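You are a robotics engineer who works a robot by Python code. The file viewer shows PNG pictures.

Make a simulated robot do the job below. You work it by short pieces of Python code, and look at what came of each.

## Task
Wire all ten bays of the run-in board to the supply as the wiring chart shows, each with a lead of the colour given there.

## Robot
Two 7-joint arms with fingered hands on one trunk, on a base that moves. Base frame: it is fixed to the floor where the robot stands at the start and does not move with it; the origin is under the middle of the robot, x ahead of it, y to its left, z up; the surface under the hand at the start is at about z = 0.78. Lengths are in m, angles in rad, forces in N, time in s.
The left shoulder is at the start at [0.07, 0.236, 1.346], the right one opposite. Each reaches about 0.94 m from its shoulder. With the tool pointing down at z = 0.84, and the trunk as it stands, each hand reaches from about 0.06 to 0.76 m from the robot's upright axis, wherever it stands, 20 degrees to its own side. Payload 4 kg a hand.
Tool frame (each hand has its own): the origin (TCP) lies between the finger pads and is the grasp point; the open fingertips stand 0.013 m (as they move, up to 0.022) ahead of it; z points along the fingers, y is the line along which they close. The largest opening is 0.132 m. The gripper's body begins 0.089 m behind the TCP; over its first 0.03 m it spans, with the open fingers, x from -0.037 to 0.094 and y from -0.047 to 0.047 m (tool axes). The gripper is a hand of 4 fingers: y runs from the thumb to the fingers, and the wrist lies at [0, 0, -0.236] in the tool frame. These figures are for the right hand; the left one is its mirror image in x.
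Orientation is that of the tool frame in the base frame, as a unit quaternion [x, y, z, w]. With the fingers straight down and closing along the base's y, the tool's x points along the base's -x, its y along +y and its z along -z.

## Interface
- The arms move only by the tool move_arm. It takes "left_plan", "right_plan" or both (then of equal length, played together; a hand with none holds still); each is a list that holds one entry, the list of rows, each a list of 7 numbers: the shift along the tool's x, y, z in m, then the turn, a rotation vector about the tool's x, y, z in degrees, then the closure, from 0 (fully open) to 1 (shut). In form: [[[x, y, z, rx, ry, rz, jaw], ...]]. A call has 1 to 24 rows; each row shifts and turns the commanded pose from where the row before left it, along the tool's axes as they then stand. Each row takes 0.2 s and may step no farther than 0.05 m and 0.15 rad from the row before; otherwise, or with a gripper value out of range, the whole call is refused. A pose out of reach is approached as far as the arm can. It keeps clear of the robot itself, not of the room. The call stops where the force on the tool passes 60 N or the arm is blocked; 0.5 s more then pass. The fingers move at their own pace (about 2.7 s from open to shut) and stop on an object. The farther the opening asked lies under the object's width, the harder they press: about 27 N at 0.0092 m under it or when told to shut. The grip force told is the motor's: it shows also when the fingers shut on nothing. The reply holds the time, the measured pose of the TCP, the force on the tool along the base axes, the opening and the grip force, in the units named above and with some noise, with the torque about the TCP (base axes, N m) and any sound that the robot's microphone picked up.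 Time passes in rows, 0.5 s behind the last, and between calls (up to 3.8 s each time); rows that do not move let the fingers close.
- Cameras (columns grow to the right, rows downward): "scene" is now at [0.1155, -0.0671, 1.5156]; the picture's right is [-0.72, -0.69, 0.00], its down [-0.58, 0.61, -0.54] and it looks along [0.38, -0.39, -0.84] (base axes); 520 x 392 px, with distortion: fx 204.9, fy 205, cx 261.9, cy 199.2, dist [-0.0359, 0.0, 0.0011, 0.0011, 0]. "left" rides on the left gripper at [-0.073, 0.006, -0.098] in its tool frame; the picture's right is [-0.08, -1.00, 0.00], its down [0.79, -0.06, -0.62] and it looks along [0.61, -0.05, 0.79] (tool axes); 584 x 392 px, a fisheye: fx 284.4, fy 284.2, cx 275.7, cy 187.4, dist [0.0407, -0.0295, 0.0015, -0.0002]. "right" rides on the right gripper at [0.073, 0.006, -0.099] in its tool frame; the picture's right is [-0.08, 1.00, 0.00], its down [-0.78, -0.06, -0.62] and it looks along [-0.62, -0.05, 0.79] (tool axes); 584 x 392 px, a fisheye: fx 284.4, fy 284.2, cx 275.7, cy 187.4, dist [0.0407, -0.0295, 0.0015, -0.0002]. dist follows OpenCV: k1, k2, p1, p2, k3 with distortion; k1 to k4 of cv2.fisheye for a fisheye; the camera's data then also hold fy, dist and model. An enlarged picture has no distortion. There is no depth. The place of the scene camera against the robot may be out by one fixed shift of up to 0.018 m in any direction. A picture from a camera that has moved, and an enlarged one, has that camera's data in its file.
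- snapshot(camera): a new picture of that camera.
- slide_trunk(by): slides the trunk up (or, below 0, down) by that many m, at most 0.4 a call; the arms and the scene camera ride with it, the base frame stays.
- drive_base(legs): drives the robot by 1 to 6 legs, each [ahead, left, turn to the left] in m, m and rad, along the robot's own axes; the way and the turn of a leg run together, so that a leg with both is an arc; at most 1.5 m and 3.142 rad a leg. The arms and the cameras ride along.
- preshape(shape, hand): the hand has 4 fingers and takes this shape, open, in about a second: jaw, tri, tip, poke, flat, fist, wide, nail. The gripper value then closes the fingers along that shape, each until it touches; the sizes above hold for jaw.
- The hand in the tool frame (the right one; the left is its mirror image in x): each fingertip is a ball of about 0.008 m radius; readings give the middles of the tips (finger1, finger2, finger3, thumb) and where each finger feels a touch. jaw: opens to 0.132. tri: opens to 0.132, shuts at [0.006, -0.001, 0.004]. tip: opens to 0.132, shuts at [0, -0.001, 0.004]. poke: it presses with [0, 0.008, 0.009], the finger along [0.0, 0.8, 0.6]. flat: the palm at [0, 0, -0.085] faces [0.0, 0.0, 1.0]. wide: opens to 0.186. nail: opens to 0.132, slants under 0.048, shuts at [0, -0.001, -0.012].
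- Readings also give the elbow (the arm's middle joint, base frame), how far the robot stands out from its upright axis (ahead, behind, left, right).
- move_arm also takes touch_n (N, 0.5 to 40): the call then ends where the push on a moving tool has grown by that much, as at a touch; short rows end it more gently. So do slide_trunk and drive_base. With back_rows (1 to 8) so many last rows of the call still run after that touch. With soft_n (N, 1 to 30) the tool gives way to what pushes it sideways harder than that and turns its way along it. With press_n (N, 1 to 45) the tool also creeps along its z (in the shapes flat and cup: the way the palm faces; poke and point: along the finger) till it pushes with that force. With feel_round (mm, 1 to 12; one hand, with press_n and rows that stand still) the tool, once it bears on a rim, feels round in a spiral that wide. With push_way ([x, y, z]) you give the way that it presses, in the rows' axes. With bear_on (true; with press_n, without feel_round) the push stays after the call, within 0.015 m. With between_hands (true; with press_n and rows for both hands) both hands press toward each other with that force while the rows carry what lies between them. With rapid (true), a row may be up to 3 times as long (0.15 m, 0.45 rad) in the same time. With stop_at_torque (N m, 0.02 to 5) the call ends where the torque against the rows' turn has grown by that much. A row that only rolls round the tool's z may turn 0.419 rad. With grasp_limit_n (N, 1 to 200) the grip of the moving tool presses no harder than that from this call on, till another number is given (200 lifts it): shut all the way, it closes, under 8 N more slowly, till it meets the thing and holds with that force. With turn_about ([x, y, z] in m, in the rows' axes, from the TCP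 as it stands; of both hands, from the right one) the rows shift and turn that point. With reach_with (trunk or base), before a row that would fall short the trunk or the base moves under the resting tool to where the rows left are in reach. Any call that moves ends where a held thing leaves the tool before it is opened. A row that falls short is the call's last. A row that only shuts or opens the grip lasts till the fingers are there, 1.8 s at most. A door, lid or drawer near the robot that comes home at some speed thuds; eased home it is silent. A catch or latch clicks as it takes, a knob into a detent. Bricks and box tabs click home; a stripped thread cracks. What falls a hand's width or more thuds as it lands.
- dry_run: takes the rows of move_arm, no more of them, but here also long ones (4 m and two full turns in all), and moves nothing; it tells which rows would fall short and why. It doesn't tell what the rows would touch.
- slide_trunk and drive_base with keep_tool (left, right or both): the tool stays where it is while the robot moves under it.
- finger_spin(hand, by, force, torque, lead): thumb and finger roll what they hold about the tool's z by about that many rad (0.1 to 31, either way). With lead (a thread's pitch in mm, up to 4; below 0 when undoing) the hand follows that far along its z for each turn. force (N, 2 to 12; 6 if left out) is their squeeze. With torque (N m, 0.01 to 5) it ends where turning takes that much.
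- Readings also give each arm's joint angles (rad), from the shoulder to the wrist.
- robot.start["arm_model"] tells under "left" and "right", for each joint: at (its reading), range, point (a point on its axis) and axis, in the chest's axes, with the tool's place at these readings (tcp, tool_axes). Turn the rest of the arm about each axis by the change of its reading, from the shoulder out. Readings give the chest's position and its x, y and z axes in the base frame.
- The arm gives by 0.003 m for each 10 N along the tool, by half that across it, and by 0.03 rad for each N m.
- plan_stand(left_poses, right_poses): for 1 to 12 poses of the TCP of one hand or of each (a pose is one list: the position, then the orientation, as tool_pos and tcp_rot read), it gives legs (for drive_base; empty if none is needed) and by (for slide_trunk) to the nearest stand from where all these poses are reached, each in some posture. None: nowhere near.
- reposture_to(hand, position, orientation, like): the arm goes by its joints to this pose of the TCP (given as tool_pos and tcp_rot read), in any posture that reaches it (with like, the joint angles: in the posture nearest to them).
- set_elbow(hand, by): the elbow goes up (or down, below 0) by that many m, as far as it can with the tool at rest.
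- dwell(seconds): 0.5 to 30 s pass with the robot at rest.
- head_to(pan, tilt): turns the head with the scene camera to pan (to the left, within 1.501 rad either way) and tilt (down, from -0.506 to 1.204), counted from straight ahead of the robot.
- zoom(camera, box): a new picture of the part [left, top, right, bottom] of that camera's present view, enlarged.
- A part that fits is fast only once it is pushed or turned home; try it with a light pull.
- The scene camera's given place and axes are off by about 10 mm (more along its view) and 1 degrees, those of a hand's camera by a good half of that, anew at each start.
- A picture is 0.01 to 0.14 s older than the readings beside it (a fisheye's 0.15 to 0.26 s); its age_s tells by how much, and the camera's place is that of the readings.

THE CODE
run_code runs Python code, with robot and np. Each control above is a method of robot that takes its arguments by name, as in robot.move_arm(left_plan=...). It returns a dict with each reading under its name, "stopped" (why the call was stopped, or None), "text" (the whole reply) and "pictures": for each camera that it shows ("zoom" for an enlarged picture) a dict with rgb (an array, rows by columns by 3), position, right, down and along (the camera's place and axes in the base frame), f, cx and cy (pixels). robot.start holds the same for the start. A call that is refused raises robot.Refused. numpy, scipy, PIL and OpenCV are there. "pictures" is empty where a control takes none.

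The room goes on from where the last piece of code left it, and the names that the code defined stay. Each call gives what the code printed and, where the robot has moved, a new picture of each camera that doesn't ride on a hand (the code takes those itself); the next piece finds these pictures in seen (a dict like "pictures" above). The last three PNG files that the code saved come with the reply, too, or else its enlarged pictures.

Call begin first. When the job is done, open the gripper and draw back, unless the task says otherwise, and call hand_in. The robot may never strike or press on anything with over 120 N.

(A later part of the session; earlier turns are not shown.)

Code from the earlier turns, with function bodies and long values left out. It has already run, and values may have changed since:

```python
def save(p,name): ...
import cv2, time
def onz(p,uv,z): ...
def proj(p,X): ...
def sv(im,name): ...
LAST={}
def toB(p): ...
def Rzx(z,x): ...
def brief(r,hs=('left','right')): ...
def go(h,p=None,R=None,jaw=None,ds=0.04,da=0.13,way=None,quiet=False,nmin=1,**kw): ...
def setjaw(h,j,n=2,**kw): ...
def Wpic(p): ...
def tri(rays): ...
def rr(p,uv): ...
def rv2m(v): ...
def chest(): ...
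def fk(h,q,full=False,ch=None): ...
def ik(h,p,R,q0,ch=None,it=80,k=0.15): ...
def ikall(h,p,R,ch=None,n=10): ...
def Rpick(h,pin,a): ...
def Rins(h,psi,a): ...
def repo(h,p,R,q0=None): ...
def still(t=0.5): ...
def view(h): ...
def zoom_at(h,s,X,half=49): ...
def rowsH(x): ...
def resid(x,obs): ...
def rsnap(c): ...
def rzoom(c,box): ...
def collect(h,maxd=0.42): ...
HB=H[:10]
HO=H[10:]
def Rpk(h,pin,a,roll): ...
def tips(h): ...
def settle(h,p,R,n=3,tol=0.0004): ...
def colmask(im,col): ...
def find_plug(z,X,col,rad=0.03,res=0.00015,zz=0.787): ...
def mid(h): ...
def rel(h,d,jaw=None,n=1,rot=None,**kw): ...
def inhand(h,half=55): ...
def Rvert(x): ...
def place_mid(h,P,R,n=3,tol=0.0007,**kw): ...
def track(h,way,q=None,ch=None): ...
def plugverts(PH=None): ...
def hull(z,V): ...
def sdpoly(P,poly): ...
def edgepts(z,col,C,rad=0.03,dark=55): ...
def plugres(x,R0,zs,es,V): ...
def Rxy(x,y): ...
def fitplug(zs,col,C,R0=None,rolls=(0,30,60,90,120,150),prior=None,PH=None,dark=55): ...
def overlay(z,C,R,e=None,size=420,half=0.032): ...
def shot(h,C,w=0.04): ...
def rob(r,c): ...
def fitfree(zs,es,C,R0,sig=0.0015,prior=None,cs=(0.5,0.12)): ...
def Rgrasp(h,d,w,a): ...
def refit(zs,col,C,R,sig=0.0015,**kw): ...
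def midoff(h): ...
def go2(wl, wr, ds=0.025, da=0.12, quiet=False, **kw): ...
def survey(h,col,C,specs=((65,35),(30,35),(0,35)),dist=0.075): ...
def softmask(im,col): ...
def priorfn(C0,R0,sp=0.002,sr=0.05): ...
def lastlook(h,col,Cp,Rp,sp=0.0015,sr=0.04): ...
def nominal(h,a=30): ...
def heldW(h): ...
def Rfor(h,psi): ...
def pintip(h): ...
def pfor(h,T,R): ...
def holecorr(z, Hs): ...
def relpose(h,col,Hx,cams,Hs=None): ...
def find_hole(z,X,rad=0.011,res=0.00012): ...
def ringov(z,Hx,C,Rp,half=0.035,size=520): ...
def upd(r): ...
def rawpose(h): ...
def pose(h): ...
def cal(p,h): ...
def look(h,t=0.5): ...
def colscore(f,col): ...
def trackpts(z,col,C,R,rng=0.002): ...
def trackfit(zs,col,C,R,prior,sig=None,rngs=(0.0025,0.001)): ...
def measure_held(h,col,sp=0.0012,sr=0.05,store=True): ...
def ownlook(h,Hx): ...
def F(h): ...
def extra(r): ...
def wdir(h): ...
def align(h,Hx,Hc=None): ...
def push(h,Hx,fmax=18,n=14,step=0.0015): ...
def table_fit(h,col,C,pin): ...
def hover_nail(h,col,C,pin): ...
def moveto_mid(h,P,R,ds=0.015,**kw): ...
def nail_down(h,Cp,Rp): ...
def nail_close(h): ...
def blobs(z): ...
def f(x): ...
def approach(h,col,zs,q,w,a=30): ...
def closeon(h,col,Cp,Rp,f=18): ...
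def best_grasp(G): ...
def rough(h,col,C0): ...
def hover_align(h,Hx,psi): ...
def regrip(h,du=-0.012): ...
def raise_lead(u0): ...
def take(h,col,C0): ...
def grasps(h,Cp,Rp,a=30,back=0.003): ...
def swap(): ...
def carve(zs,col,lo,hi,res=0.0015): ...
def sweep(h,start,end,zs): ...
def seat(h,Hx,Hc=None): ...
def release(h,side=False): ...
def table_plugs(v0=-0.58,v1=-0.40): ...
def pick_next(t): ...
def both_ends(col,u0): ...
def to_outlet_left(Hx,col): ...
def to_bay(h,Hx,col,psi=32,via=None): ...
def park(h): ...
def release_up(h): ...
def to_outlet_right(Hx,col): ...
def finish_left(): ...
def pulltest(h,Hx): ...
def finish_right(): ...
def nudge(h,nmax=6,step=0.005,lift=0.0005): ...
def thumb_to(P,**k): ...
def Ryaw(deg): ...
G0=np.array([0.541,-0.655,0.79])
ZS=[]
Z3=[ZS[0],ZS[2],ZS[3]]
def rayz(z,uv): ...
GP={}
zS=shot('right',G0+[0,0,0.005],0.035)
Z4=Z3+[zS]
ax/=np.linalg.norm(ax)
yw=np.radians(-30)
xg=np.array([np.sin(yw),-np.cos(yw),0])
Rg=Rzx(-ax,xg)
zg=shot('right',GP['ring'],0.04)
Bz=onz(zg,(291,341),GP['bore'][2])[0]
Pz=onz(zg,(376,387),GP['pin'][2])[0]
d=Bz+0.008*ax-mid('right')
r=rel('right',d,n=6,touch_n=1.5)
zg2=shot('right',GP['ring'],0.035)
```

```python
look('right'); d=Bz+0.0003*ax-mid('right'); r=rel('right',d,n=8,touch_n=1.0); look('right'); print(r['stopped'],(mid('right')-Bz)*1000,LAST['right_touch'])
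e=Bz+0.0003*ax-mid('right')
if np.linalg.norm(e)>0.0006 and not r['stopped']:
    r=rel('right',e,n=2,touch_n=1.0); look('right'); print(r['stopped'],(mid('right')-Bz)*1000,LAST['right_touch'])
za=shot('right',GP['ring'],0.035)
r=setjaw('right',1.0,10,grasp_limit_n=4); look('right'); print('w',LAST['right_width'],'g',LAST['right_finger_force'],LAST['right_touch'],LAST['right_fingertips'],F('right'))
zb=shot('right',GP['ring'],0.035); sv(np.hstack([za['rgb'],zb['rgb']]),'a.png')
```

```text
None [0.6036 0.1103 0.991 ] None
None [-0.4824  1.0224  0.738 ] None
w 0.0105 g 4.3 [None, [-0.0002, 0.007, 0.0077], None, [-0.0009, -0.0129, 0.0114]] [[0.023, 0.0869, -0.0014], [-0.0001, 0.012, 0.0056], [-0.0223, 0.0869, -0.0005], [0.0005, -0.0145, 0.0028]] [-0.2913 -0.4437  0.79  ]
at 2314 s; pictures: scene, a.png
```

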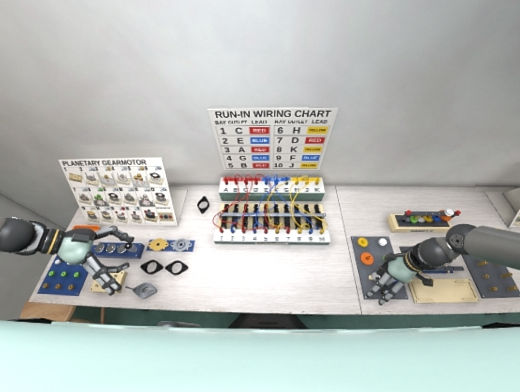

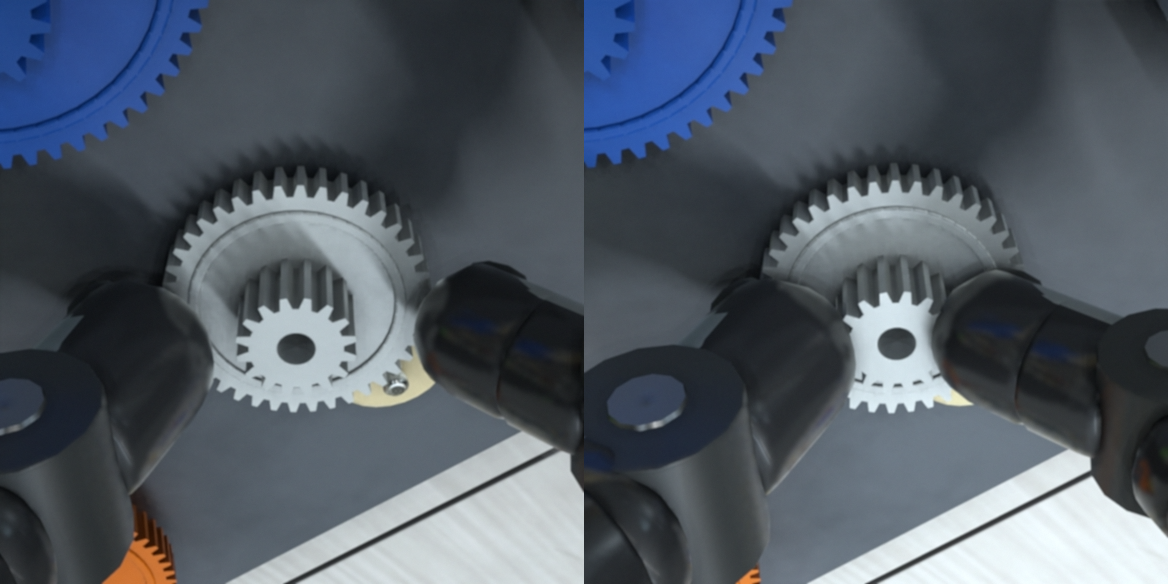

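```python
r=rel('right',0.015*np.array([0,-0.1,1.0]),n=6); look('right'); print(r['stopped'],'w',LAST['right_width'],'g',LAST['right_finger_force'],LAST['right_touch'],LAST['right_fingertips'])
za=shot('right',mid('right')-0.006*ax,0.035)
if LAST['right_width']>0.007:
    m=mid('right'); r=moveto_mid('right',m,Ryaw(-30),ds=0.005,da=0.04); look('right'); print(r['stopped'],'w',LAST['right_width'],LAST['right_touch'],mid('right'),pose('right')[1].round(3))
zb=shot('right',mid('right')-[0,0,0.010],0.035); sv(np.hstack([za['rgb'],zb['rgb']]),'a.png')
```

```text
None w 0.0104 g 4.2 [None, [-0.0006, 0.0049, 0.0064], None, [0.0006, -0.0084, 0.0061]] [[0.023, 0.0869, -0.0014], [-0.0001, 0.012, 0.0056], [-0.0223, 0.0869, -0.0005], [0.0, -0.0138, 0.0029]]
None w 0.0113 [None, [0.0001, 0.005, 0.0059], None, [0.0006, -0.0077, 0.0058]] [ 0.5424 -0.6649  0.8201] [[-0.499 -0.867 -0.001]
 [-0.867  0.499 -0.001]
 [ 0.001  0.    -1.   ]]
at 2318 s; pictures: scene, a.png
```

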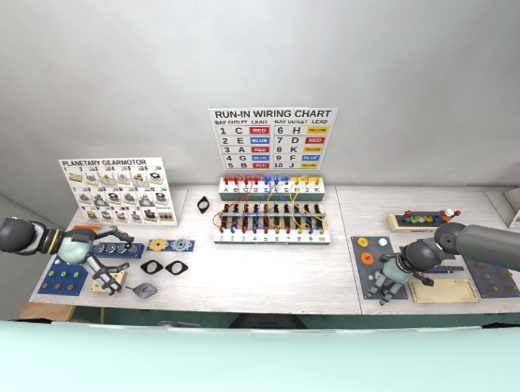

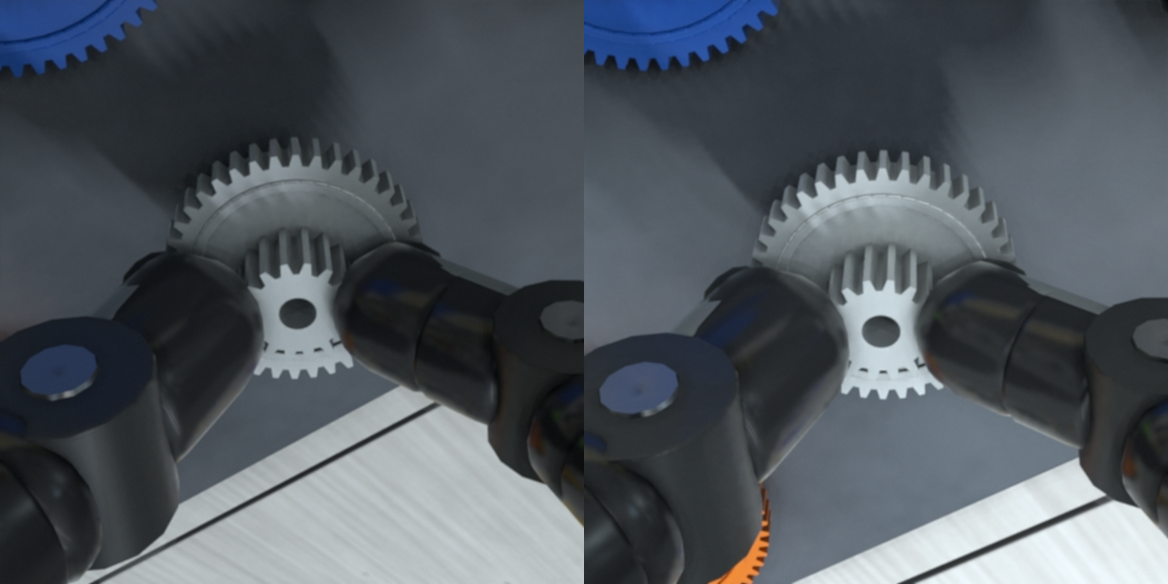

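```python
from scipy.optimize import minimize
from scipy.ndimage import map_coordinates, gaussian_filter
def teeth(N,rt,rf,ph,wt=0.16,wf=0.30):
    # points and outward normals on tooth tips, flanks and roots of an outline in the plane
    P=[];Nn=[]
    for k in range(N):
        a=ph+2*np.pi*k/N; p=2*np.pi/N
        c=[(rf,a-wf*p),(rt,a-wt*p),(rt,a+wt*p),(rf,a+wf*p),(rf,a+(1-wf)*p)]
        c=np.array([[r*np.cos(t),r*np.sin(t)] for r,t in c])
        for i in range(4):
            e=c[i+1]-c[i]; n=np.array([e[1],-e[0]]); n/=np.linalg.norm(n)
            for s in (0.3,0.7): P.append(c[i]+s*e); Nn.append(n)
    return np.array(P),np.array(Nn)
def gearpts(x,dim):
    C=x[:3]*1e-3; a=np.array([x[3]*0.02,x[4]*0.02,1.]); a/=np.linalg.norm(a)
    e1=np.cross([0,1.,0],a); e1/=np.linalg.norm(e1); e2=np.cross(a,e1); B=np.array([e1,e2])
    P1,N1=teeth(40,dim['R'],dim['R']-0.0018,x[5]*0.02); P2,N2=teeth(16,dim['r'],dim['r']-0.0018,x[6]*0.05)
    t=np.linspace(0,2*np.pi,40,endpoint=False); N3=-np.c_[np.cos(t),np.sin(t)]; P3=-N3*dim['b']
    P=np.vstack([C+P1@B,C+dim['h']*a+P2@B,C+dim['h']*a+P3@B]); Nn=np.vstack([N1@B,N2@B,N3@B])
    return P,Nn,C,a
def gscore(z,G,x,dim,M=None):
    P,Nn,C,a=gearpts(x,dim); u1=proj(z,P-0.00022*Nn); u2=proj(z,P+0.00022*Nn)
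    s=map_coordinates(G,u1[:,::-1].T,order=1)-map_coordinates(G,u2[:,::-1].T,order=1)
    if M is not None: s=s*M
    return s.mean()
def gfit(z,C0,a0,dim,M=None,free=()):
    g=z['rgb'].astype(float).mean(2); x=np.r_[np.array(C0)*1e3,a0[0]/a0[2]/0.02,a0[1]/a0[2]/0.02,0,0]
    G=gaussian_filter(g,1.5)
    x[5]=max(np.linspace(0,2*np.pi/40/0.02,12,endpoint=False),key=lambda p:gscore(z,G,np.r_[x[:5],p,0],dim))
    x[6]=max(np.linspace(0,2*np.pi/16/0.05,12,endpoint=False),key=lambda p:gscore(z,G,np.r_[x[:6],p],dim))
    y=np.r_[x,[dim[k]*1e3 for k in free]]
    for sg in (2.0,1.0):
        G=gaussian_filter(g,sg); M=None
        def f(y): return -gscore(z,G,y[:7],{**dim,**{k:y[7+i]*1e-3 for i,k in enumerate(free)}},M)
        for it in range(2):
            q=minimize(f,y,method='Nelder-Mead',options=dict(initial_simplex=np.vstack([y,y+0.3*np.eye(len(y))]),xatol=0.005,fatol=0.001,maxfev=1500)); y=q.x
    d2={**dim,**{k:y[7+i]*1e-3 for i,k in enumerate(free)}}
    P,Nn,C,a=gearpts(y[:7],d2); im=cv2.resize(z['rgb'],None,fx=2,fy=2,interpolation=cv2.INTER_CUBIC)
    for u in proj(z,P): cv2.circle(im,(int(round(2*u[0]+0.5)),int(round(2*u[1]+0.5))),1,(255,0,0),-1)
    return C,a,d2,-q.fun,im[234:934,234:934]
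dim=dict(R=0.0168,r=0.0072,b=0.0023,h=0.009)
C0=onz(zg2,(291,300),GP['ring'][2])[0]
Ca,aa,dim2,sc,im1=gfit(zg2,Bz-0.00926*ax,ax,dim,free=('r','b','h')); print(Ca,aa,dim2,sc,(Ca-(Bz-0.00926*ax))*1000)
Bh=onz(zb,(297,331),mid('right')[2]-0.0003)[0]
Cb,ab,_,sc,im2=gfit(zb,Bh-[0,0,dim2['h']],np.array([0,0,1.]),dim2); print(Cb,ab,sc,(Cb-mid('right'))*1000)
sv(np.hstack([im1,im2]),'a.png')
```

```text
[ 0.542  -0.6614  0.7956] [ 0.0312 -0.256   0.9662] {'R': 0.0168, 'r': np.float64(0.0072752173632400965), 'b': np.float64(0.0022210202016309396), 'h': np.float64(0.008932596698233505)} 62.367065328983266 [-0.3347 -0.833   1.438 ]
[ 0.5408 -0.6651  0.8111] [-0.0087 -0.0669  0.9977] 36.117989514741105 [-1.5618 -0.21   -9.0166]
at 2318 s; pictures: a.png
```

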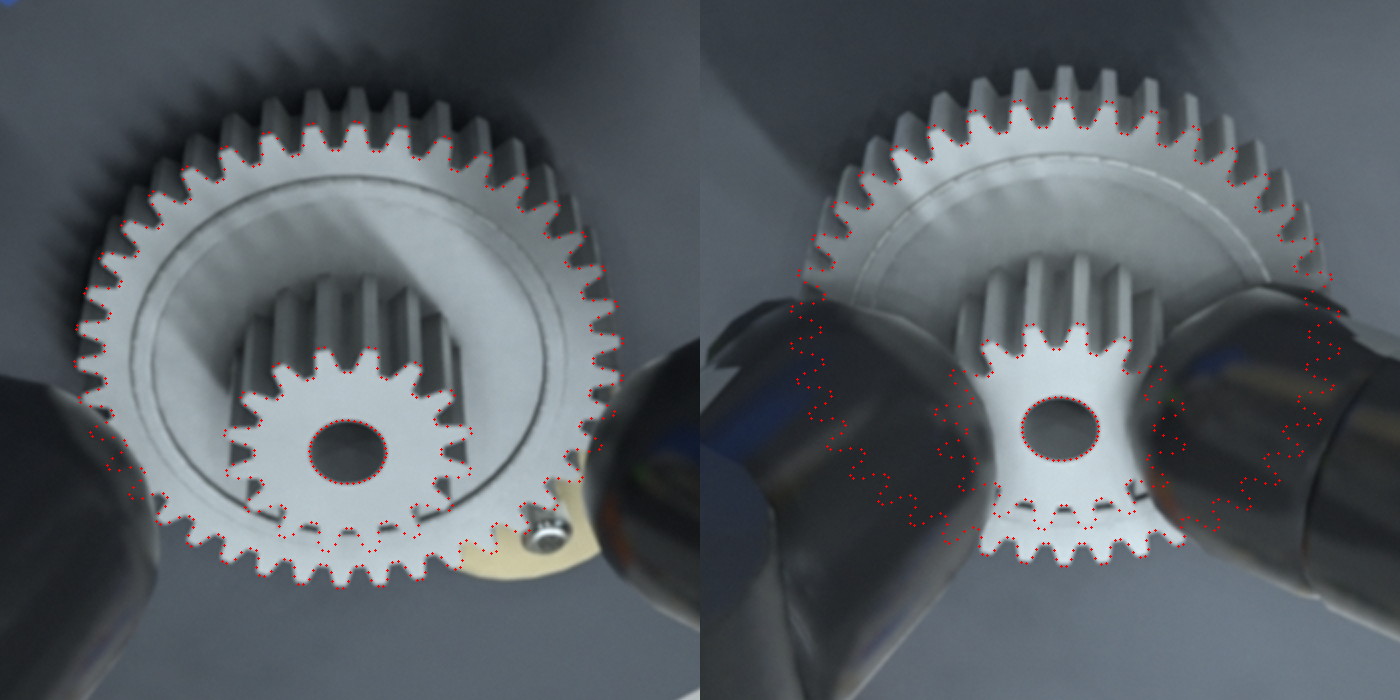

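```python
pT,RT=zb['tool']
GC=RT.T@(Cb-pT); GA=RT.T@(ab+[0,0.008,0]); GA/=np.linalg.norm(GA)
aW=RT@GA; rv=np.cross(aW,[0,0,1.]); Rl=rv2m(rv)@RT
def gmouth():
    p,R=pose('right'); return p+R@(GC-0.005*GA)
PinT=onz(zg2,(390,384),GP['pin'][2]+0.0014)[0]; print('pin',PinT)
tgt=PinT+np.array([0.013,0.0225,0.010])
pt=tgt-Rl@(GC-0.005*GA)
r=go('right',way=[(pose('right')[0]+[0,0,0.003],Rl,None),(pt,Rl,None)],ds=0.006,quiet=True,touch_n=1.5); look('right'); print(r['stopped'],gmouth()-PinT,LAST['right_width'])
zc=shot('right',(gmouth()+PinT)/2+[0,0,0.003],0.04)
p,R=zc['tool']; Cc,ac,_,sc,im2=gfit(zc,p+R@GC,R@GA,dim2); print(Cc,ac,sc,(Cc-(p+R@GC))*1000)
im=cv2.resize(zc['rgb'],None,fx=2,fy=2,interpolation=cv2.INTER_CUBIC)
t=np.linspace(0,2*np.pi,48); 
for u in proj(zc,PinT-[0,0,0.0038]+0.008*np.c_[np.cos(t),np.sin(t),0*t]): cv2.circle(im,(int(2*u[0]+0.5),int(2*u[1]+0.5)),1,(255,0,0),-1)
u=proj(zc,[PinT])[0]; print(u); cv2.circle(im,(int(2*u[0]+0.5),int(2*u[1]+0.5)),2,(255,0,0),-1)
sv(im,'a.png')
```

```text
pin [ 0.5398 -0.6414  0.7975]
None [0.0143 0.0224 0.0081] 0.0098
[ 0.5538 -0.6189  0.8103] [-0.0421  0.0117  0.999 ] 23.599183425319282 [-0.2858  0.0703 -0.2777]
[286.1279 203.101 ]
at 2321 s; pictures: scene, a.png
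```

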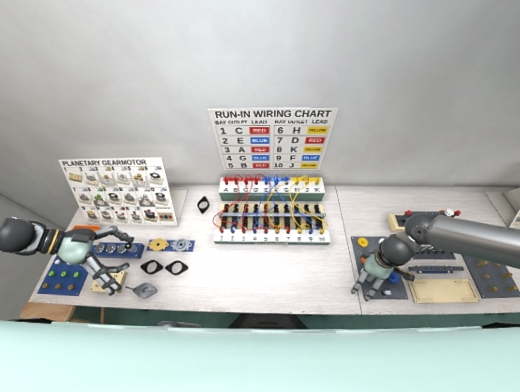

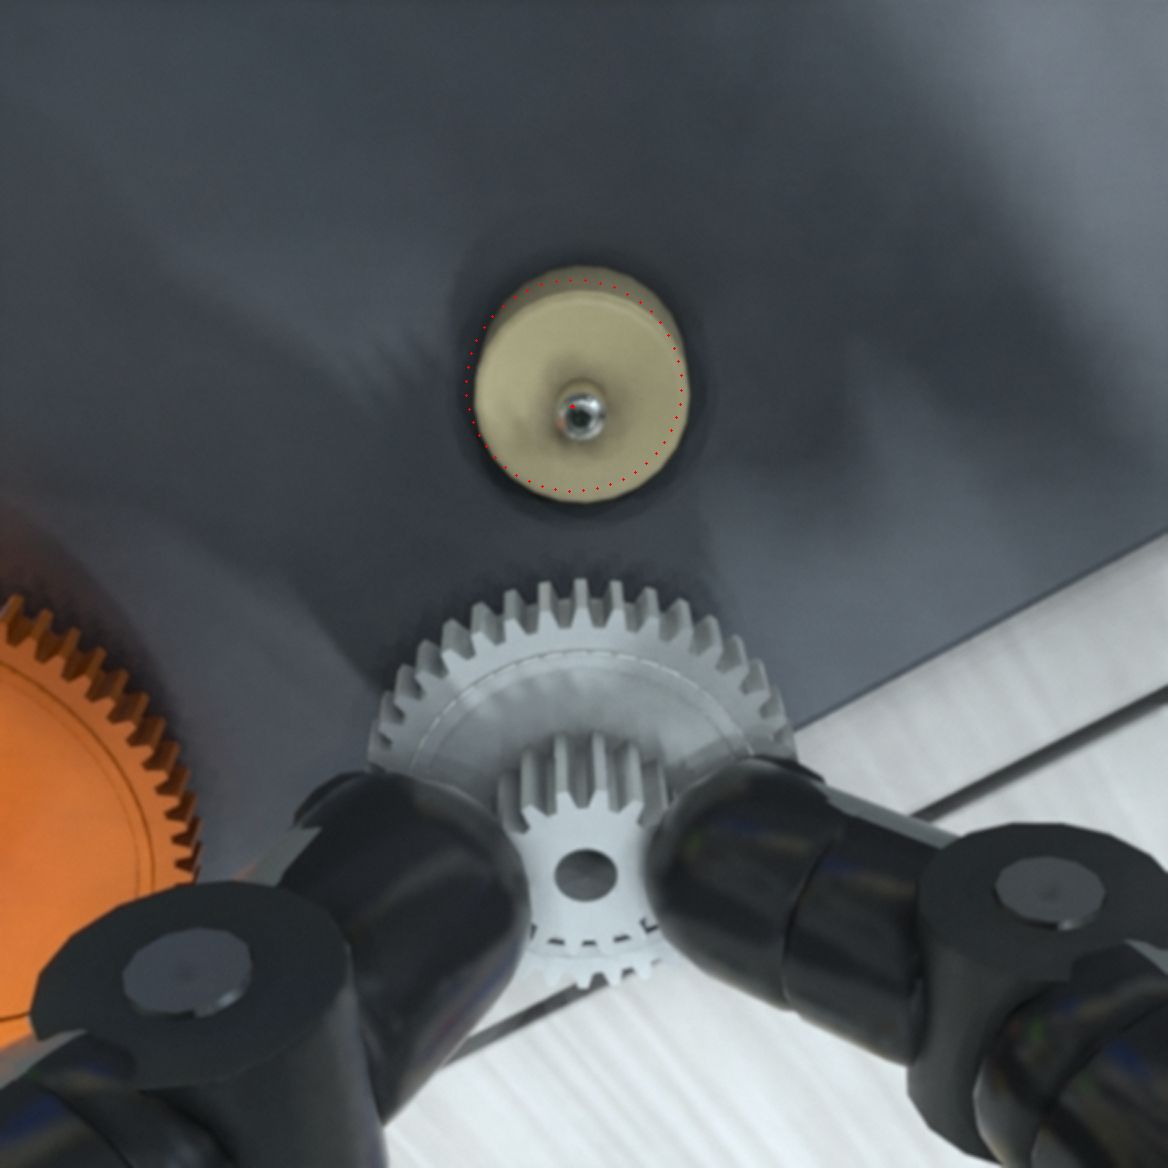

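```python
Pin2=onz(zc,(290,208.3),0.7970)[0]; print(Pin2,(Pin2-PinT)*1000)
def gavg(n=3):
    L=[]
    for i in range(n): look('right'); L.append(gmouth())
    return np.mean(L,0)
e=Pin2+[0,0,0.006]-gavg(); r=rel('right',e,n=6,touch_n=1.5)
for it in range(3):
    e=Pin2+[0,0,0.003]-gavg(); print((e*1000).round(2))
    if np.hypot(*e[:2])<0.0003 and abs(e[2])<0.001: break
    r=rel('right',e*[0.9,0.9,1],n=2)
r=rel('right',[0,0,-0.010],n=14,touch_n=1.0); g=gavg(); print(r['stopped'],((g-Pin2)*1000).round(2),F('right').round(2),LAST['right_width'],LAST['right_touch'])
zd=shot('right',Pin2+[0,0,0.003],0.035); p,R=zd['tool']; Cd,ad,_,sc,im2=gfit(zd,p+R@GC,R@GA,dim2); print(Cd,ad,sc,(Cd-(p+R@GC))*1000); sv(np.hstack([zd['rgb'],cv2.resize(im2,(584,584))]),'a.png')
```

```text
[ 0.5399 -0.6403  0.797 ] [ 0.0831  1.1147 -0.5425]
[ 0.41 -0.46 -4.34]
[ 0.06 -0.34 -0.02]
[ 0.04 -0.34 -0.05]
stopped in row 8 (right hand): the force on the tool changed by as much as was asked; the commanded pose now lies on the row's line, as far along as the tool got [-0.33 -0.55 -1.18] [-0.08  0.06  1.48] 0.0097 [None, [-0.0006, 0.006, 0.0073], None, [0.0003, -0.0075, 0.0059]]
[ 0.5394 -0.6406  0.8005] [-0.0032  0.0038  1.    ] 29.985297592881825 [-0.1437  0.2462 -0.3062]
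at 2334 s; pictures: scene, a.png
```

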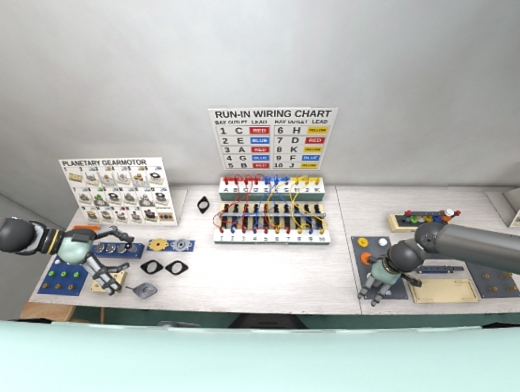

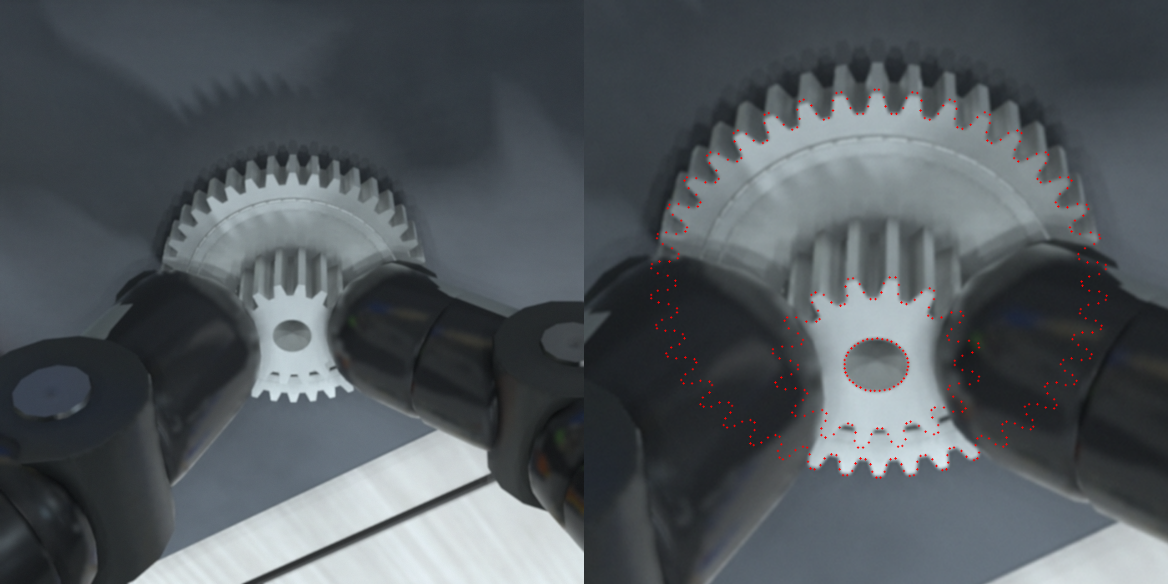

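```python
r=go('left',way=[([0.55,-0.15,0.97],Rins('left',10,45),0.3),([0.55,-0.38,0.88],Rins('left',0,52),0.3)],ds=0.03,quiet=True)
r=go('left',[0.55,-0.45,0.835],Rins('left',0,52),ds=0.012,quiet=True,touch_n=3); look('left'); print(r['stopped'],pose('left')[0],tips('left')[:,2])
zl=shot('left',Pin2,0.03); print(zl['position'])
s=rsnap('left'); u=proj(s,[Pin2])[0]; zl2=rzoom('left',[u[0]-25,u[1]-25,u[0]+25,u[1]+25])
sv(np.hstack([zl['rgb'],cv2.resize(zl2['rgb'],(584,584))]),'a.png')
```

```text
None [ 0.5488 -0.4505  0.837 ] [0.8268 0.834  0.8634 0.8348]
[ 0.5454 -0.3135  0.8328]
at 2343 s; pictures: scene, a.png
```

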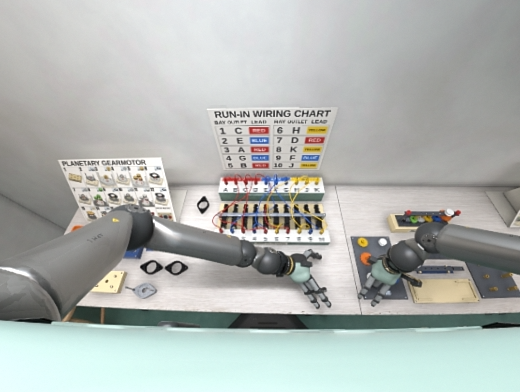

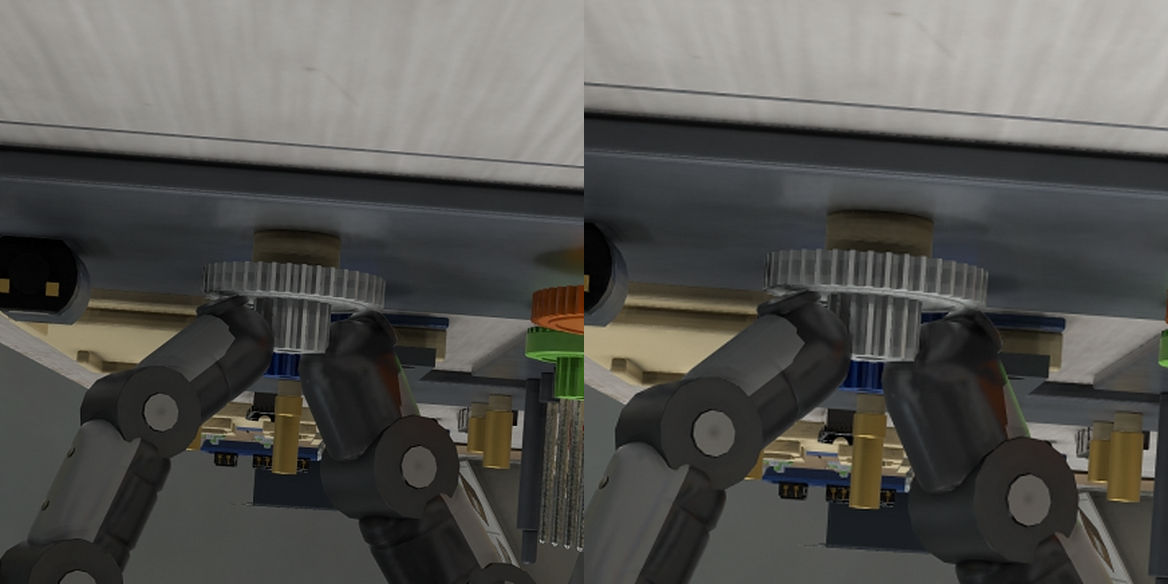

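```python
r=rel('right',[0,0,-0.0008],n=2,touch_n=1.0); look('right'); print(F('right').round(2),(gmouth()-Pin2)*1000)
r=rel('right',[0,0,0.0006],n=1)
r=setjaw('right',0.80,6); look('right'); print(LAST['right_width'],LAST['right_touch'])
r=rel('right',[0,0,0.03],n=6); look('right')
s=rsnap('left'); u=proj(s,[Pin2])[0]; zl2=rzoom('left',[u[0]-25,u[1]-25,u[0]+25,u[1]+25])
r=go('right',[0.54,-0.57,0.87],Ryaw(0),jaw=0.5,ds=0.02,quiet=True); look('right')
zt=shot('right',Pin2+[0,0,0.005],0.035)
sv(np.hstack([cv2.resize(zl2['rgb'],(584,584)),zt['rgb']]),'a.png')
```

```text
[0.24 2.17 2.91] [ 0.8361 -1.5124 -2.3749]
0.0269 None
at 2352 s; pictures: scene, a.png
```

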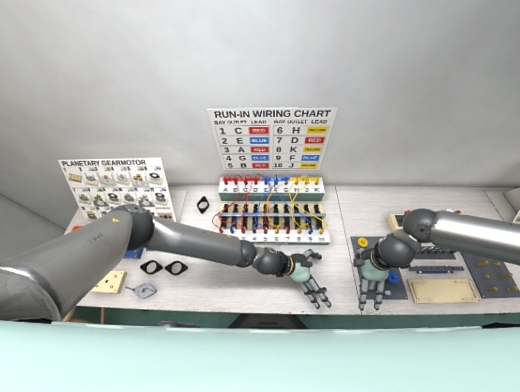

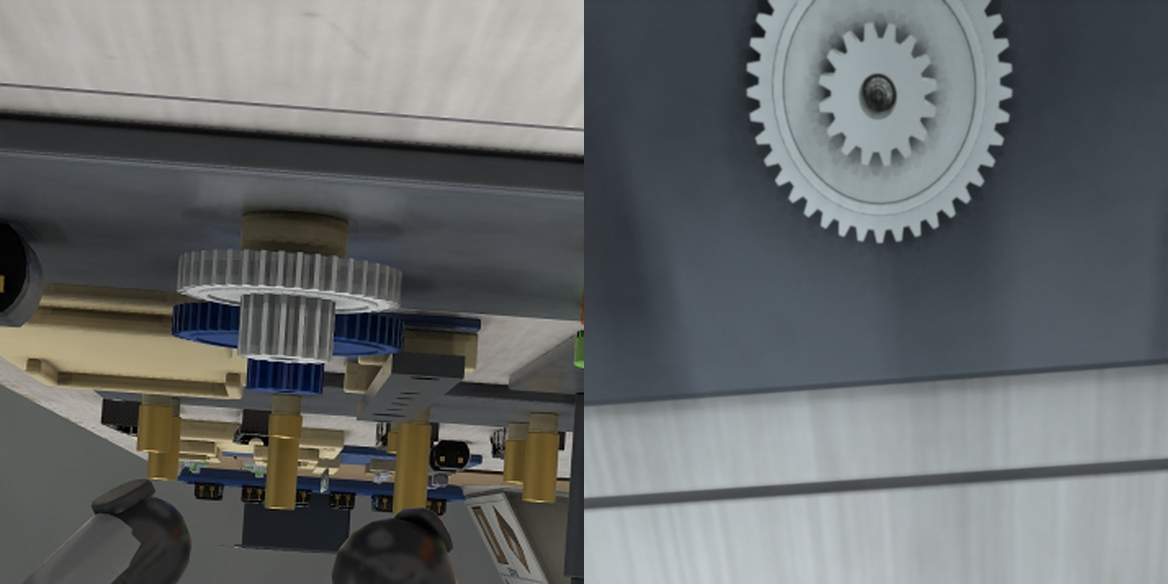

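```python
r=go('left',way=[([0.55,-0.38,0.89],Rins('left',0,50),None),([0.56,-0.15,0.92],Rins('left',40,45),None),([0.59,-0.15,0.87],Rins('left',70,45),0.2)],ds=0.03,quiet=True); print(r['stopped'])
r=go('right',way=[([0.55,-0.52,0.92],Rins('right',30,25),None),([0.57,-0.42,0.91],Rins('right',60,40),None),([0.59,-0.41,0.87],Rins('right',70,45),0.2)],ds=0.03,quiet=True); print(r['stopped'])
look('left'); look('right')
def plugpic(h,H,name,w=0.022):
    s=rsnap(h); u=proj(s,[H+[0,0,0.010]])[0]; d=np.linalg.norm(H-s['position']); hf=max(w/d*s['f'],20)
    z=rzoom(h,[u[0]-hf,u[1]-hf,u[0]+hf,u[1]+hf]); im=cv2.resize(z['rgb'][::-1,::-1].copy(),(320,320)); cv2.putText(im,name,(5,25),0,0.9,(255,0,255),2); return im
B=[plugpic('left' if i<5 else 'right',np.array(HB[i]),str(i+1)) for i in range(10)]
O=[plugpic('left' if i<5 else 'right',np.array(HO[i]),'ABCDEFGHJK'[i]) for i in range(10)]
sv(np.vstack([np.hstack(B[:5]),np.hstack(B[5:])]),'a.png'); sv(np.vstack([np.hstack(O[:5]),np.hstack(O[5:])]),'b.png')
sv(np.hstack([rsnap('left')['rgb'][::-1,::-1],rsnap('right')['rgb'][::-1,::-1]]),'c.png')
```

```text
None
None
at 2360 s; pictures: scene, a.png, b.png, c.png
```

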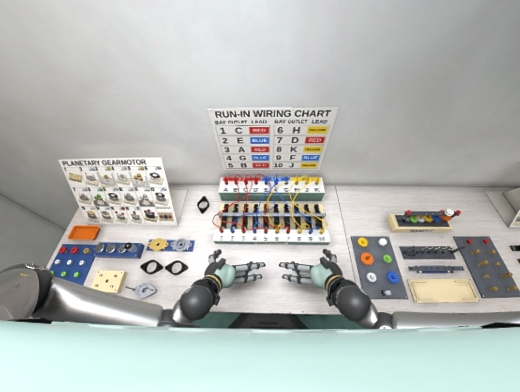

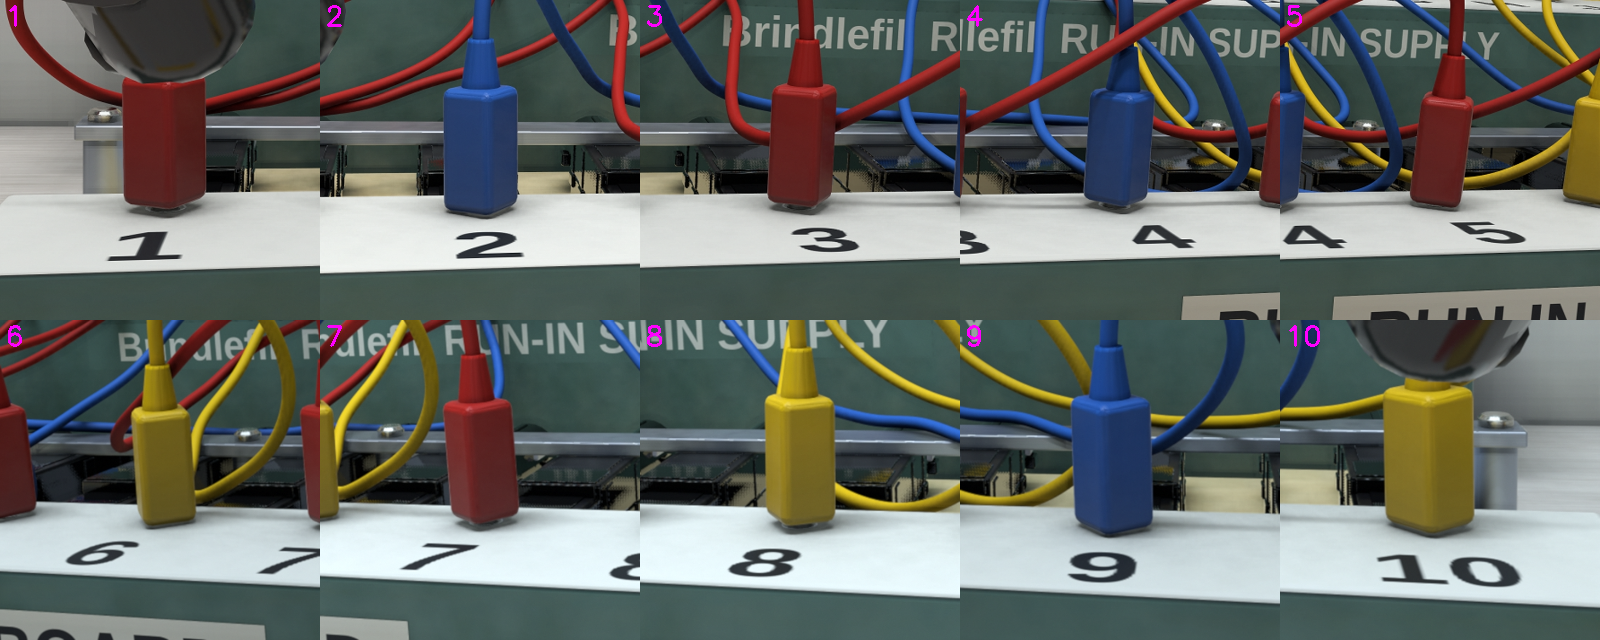

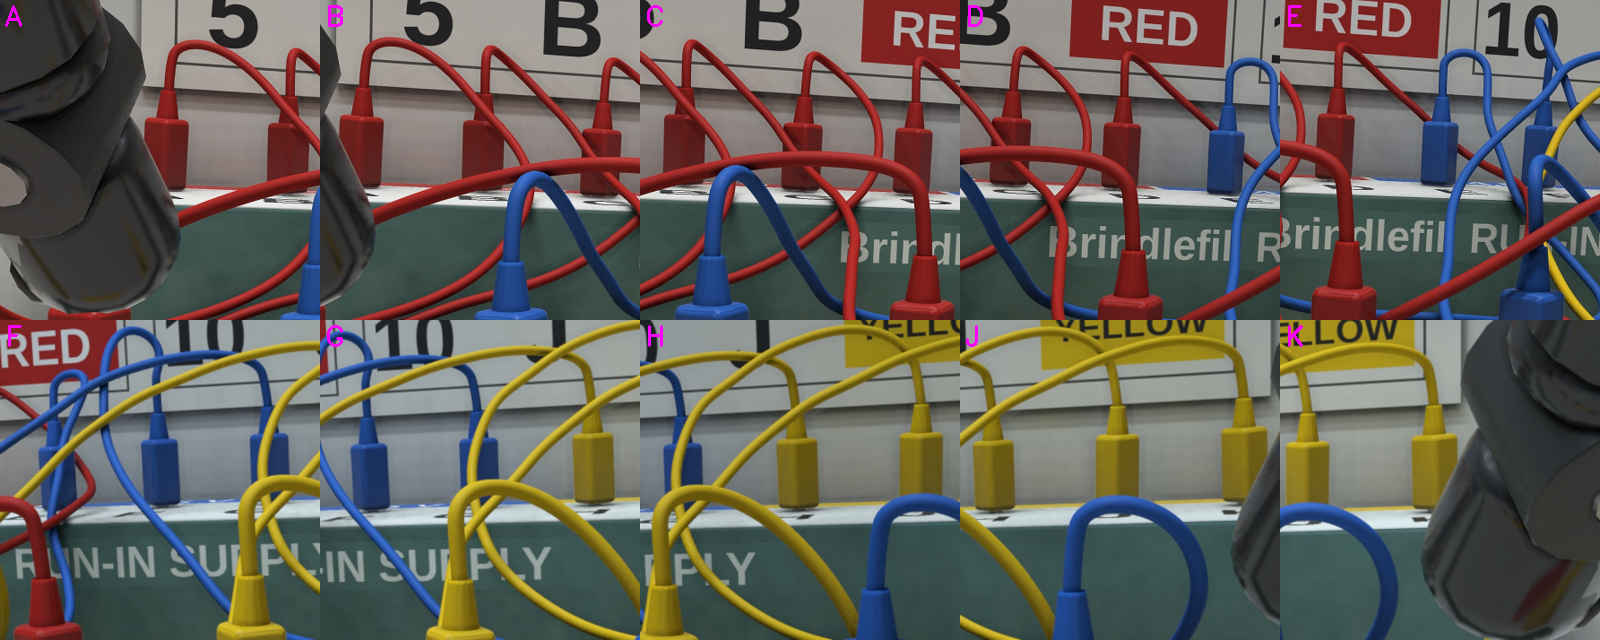

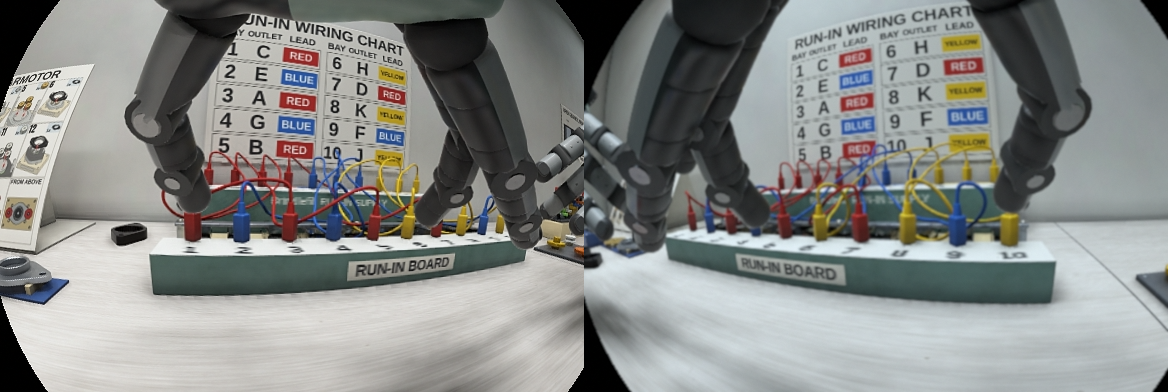

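```python
def basepic(h,H,name,w=0.012,dz=0.004):
    s=rsnap(h); u=proj(s,[H+[0,0,dz]])[0]; d=np.linalg.norm(H-s['position']); hf=30
    z=rzoom(h,[u[0]-hf,u[1]-hf,u[0]+hf,u[1]+hf])
    v=H-z['position']; v/=np.linalg.norm(v); e1=np.cross(v,[0,0,1.]); e1/=np.linalg.norm(e1)
    xs=np.linspace(-w,w,320); zs_=np.linspace(0.034,-0.006,533); X,Zz=np.meshgrid(xs,zs_)
    P=H+X.reshape(-1,1)*e1+Zz.reshape(-1,1)*np.array([0,0,1.]); uv=proj(z,P).astype(np.float32).reshape(533,320,2)
    return z
def rect(h,H,name,w=0.012):
    s=rsnap(h); u=proj(s,[H+[0,0,0.014]])[0]; d=np.linalg.norm(H-s['position']); hf=max(0.024/d*s['f'],25)
    z=rzoom(h,[u[0]-hf,u[1]-hf,u[0]+hf,u[1]+hf])
    v=H-z['position']; el=np.degrees(np.arcsin(-v[2]/np.linalg.norm(v))); e1=np.cross(v,[0,0,1.]); e1/=np.linalg.norm(e1)
    xs=np.linspace(-w,w,320); zs_=np.linspace(0.031,-0.005,480); X,Zz=np.meshgrid(xs,zs_)
    P=H+X.reshape(-1,1)*e1+Zz.reshape(-1,1)*np.array([0,0,1.]); uv=proj(z,P).astype(np.float32).reshape(480,320,2)
    im=np.ascontiguousarray(cv2.remap(z['rgb'],uv[...,0],uv[...,1],cv2.INTER_CUBIC))
    for k in range(-4,31,2): y=int(round((31-k)/36*479)); cv2.line(im,(0,y),(25 if k%10 else 50,y),(0,255,0),1)
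    cv2.putText(im,'%s %.0f'%(name,el),(60,25),0,0.8,(255,0,255),2); return im
r=go2([([0.585,-0.15,0.85],Rins('left',70,50),0.1)],[([0.585,-0.41,0.85],Rins('right',70,50),0.1)],ds=0.01,quiet=True); look('left'); look('right')
print(r['stopped'],tips('left')[:,2],tips('right')[:,2],rsnap('left')['position'])
B=[rect('left' if i<5 else 'right',np.array(HB[i]),str(i+1)) for i in range(10)]
sv(np.vstack([np.hstack(B[:5]),np.hstack(B[5:])]),'a.png')
```

```text
None [0.84   0.8464 0.8756 0.8486] [0.8415 0.8467 0.8751 0.8469] [ 0.4551 -0.107   0.8504]
at 2362 s; pictures: scene, a.png
```

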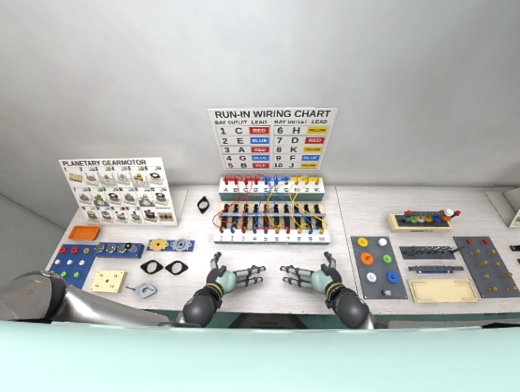

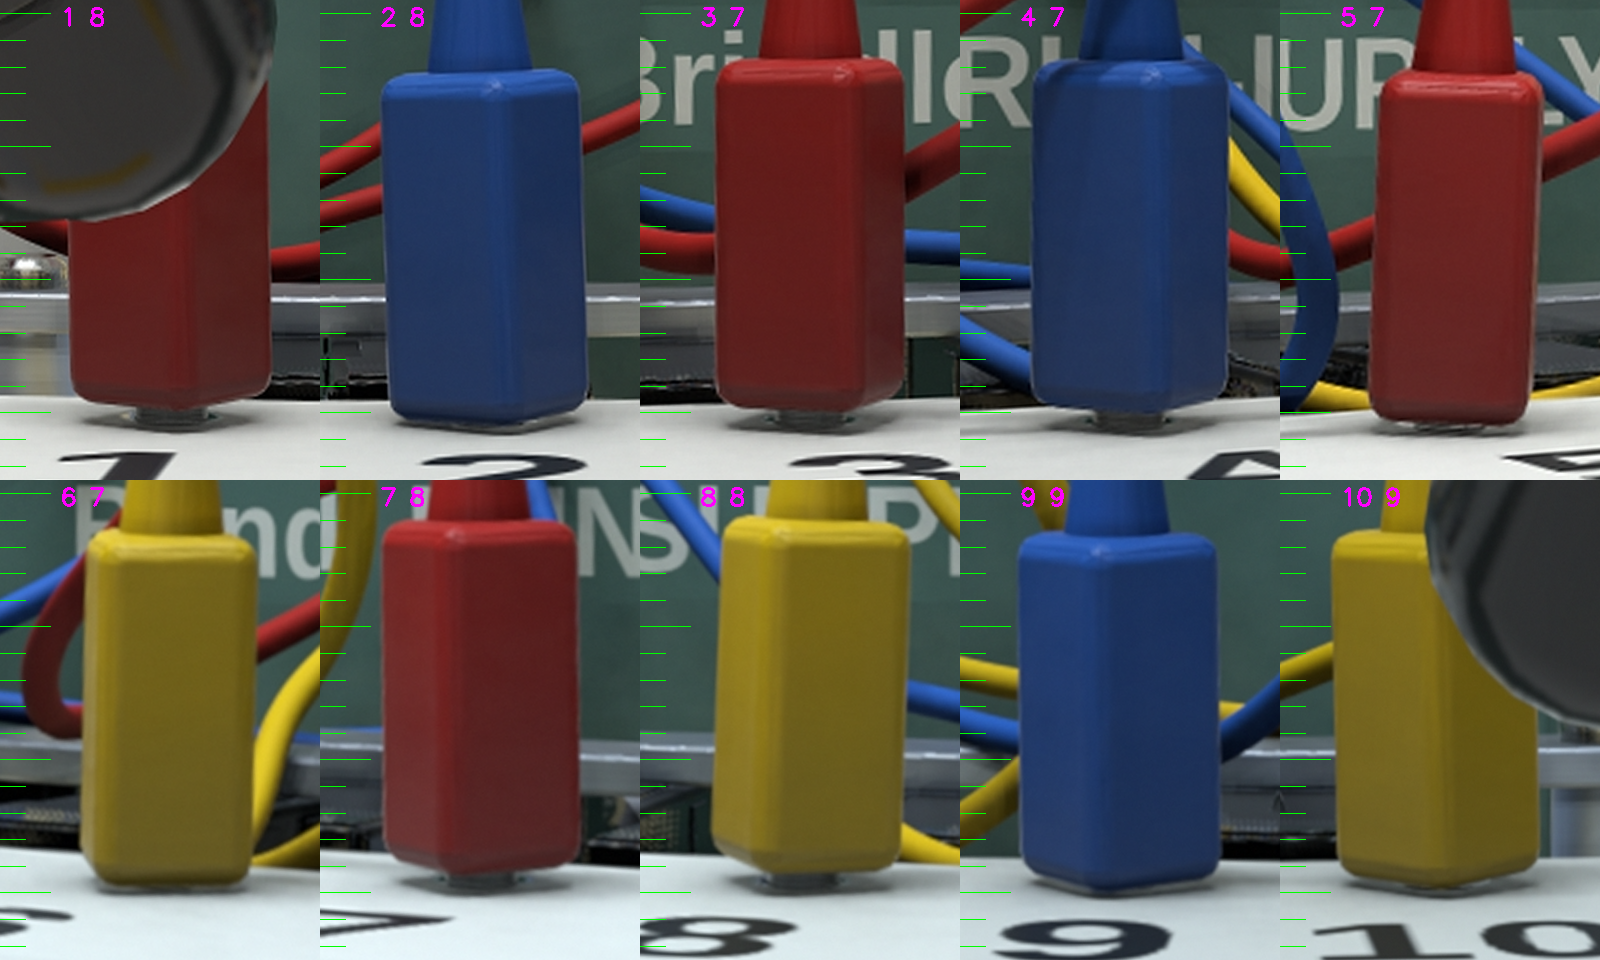

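```python
r=go2([([0.62,-0.14,0.94],Rins('left',70,42),0.0)],[([0.62,-0.42,0.94],Rins('right',70,42),0.0)],ds=0.015,quiet=True); look('left'); look('right')
print(r['stopped'],rsnap('left')['position'])
O=[rect('left' if i<5 else 'right',np.array(HO[i]),'ABCDEFGHJK'[i]) for i in range(10)]
sv(np.vstack([np.hstack(O[:5]),np.hstack(O[5:])]),'a.png')
```

```text
None [ 0.4918 -0.0965  0.9601]
at 2365 s; pictures: scene, a.png
```

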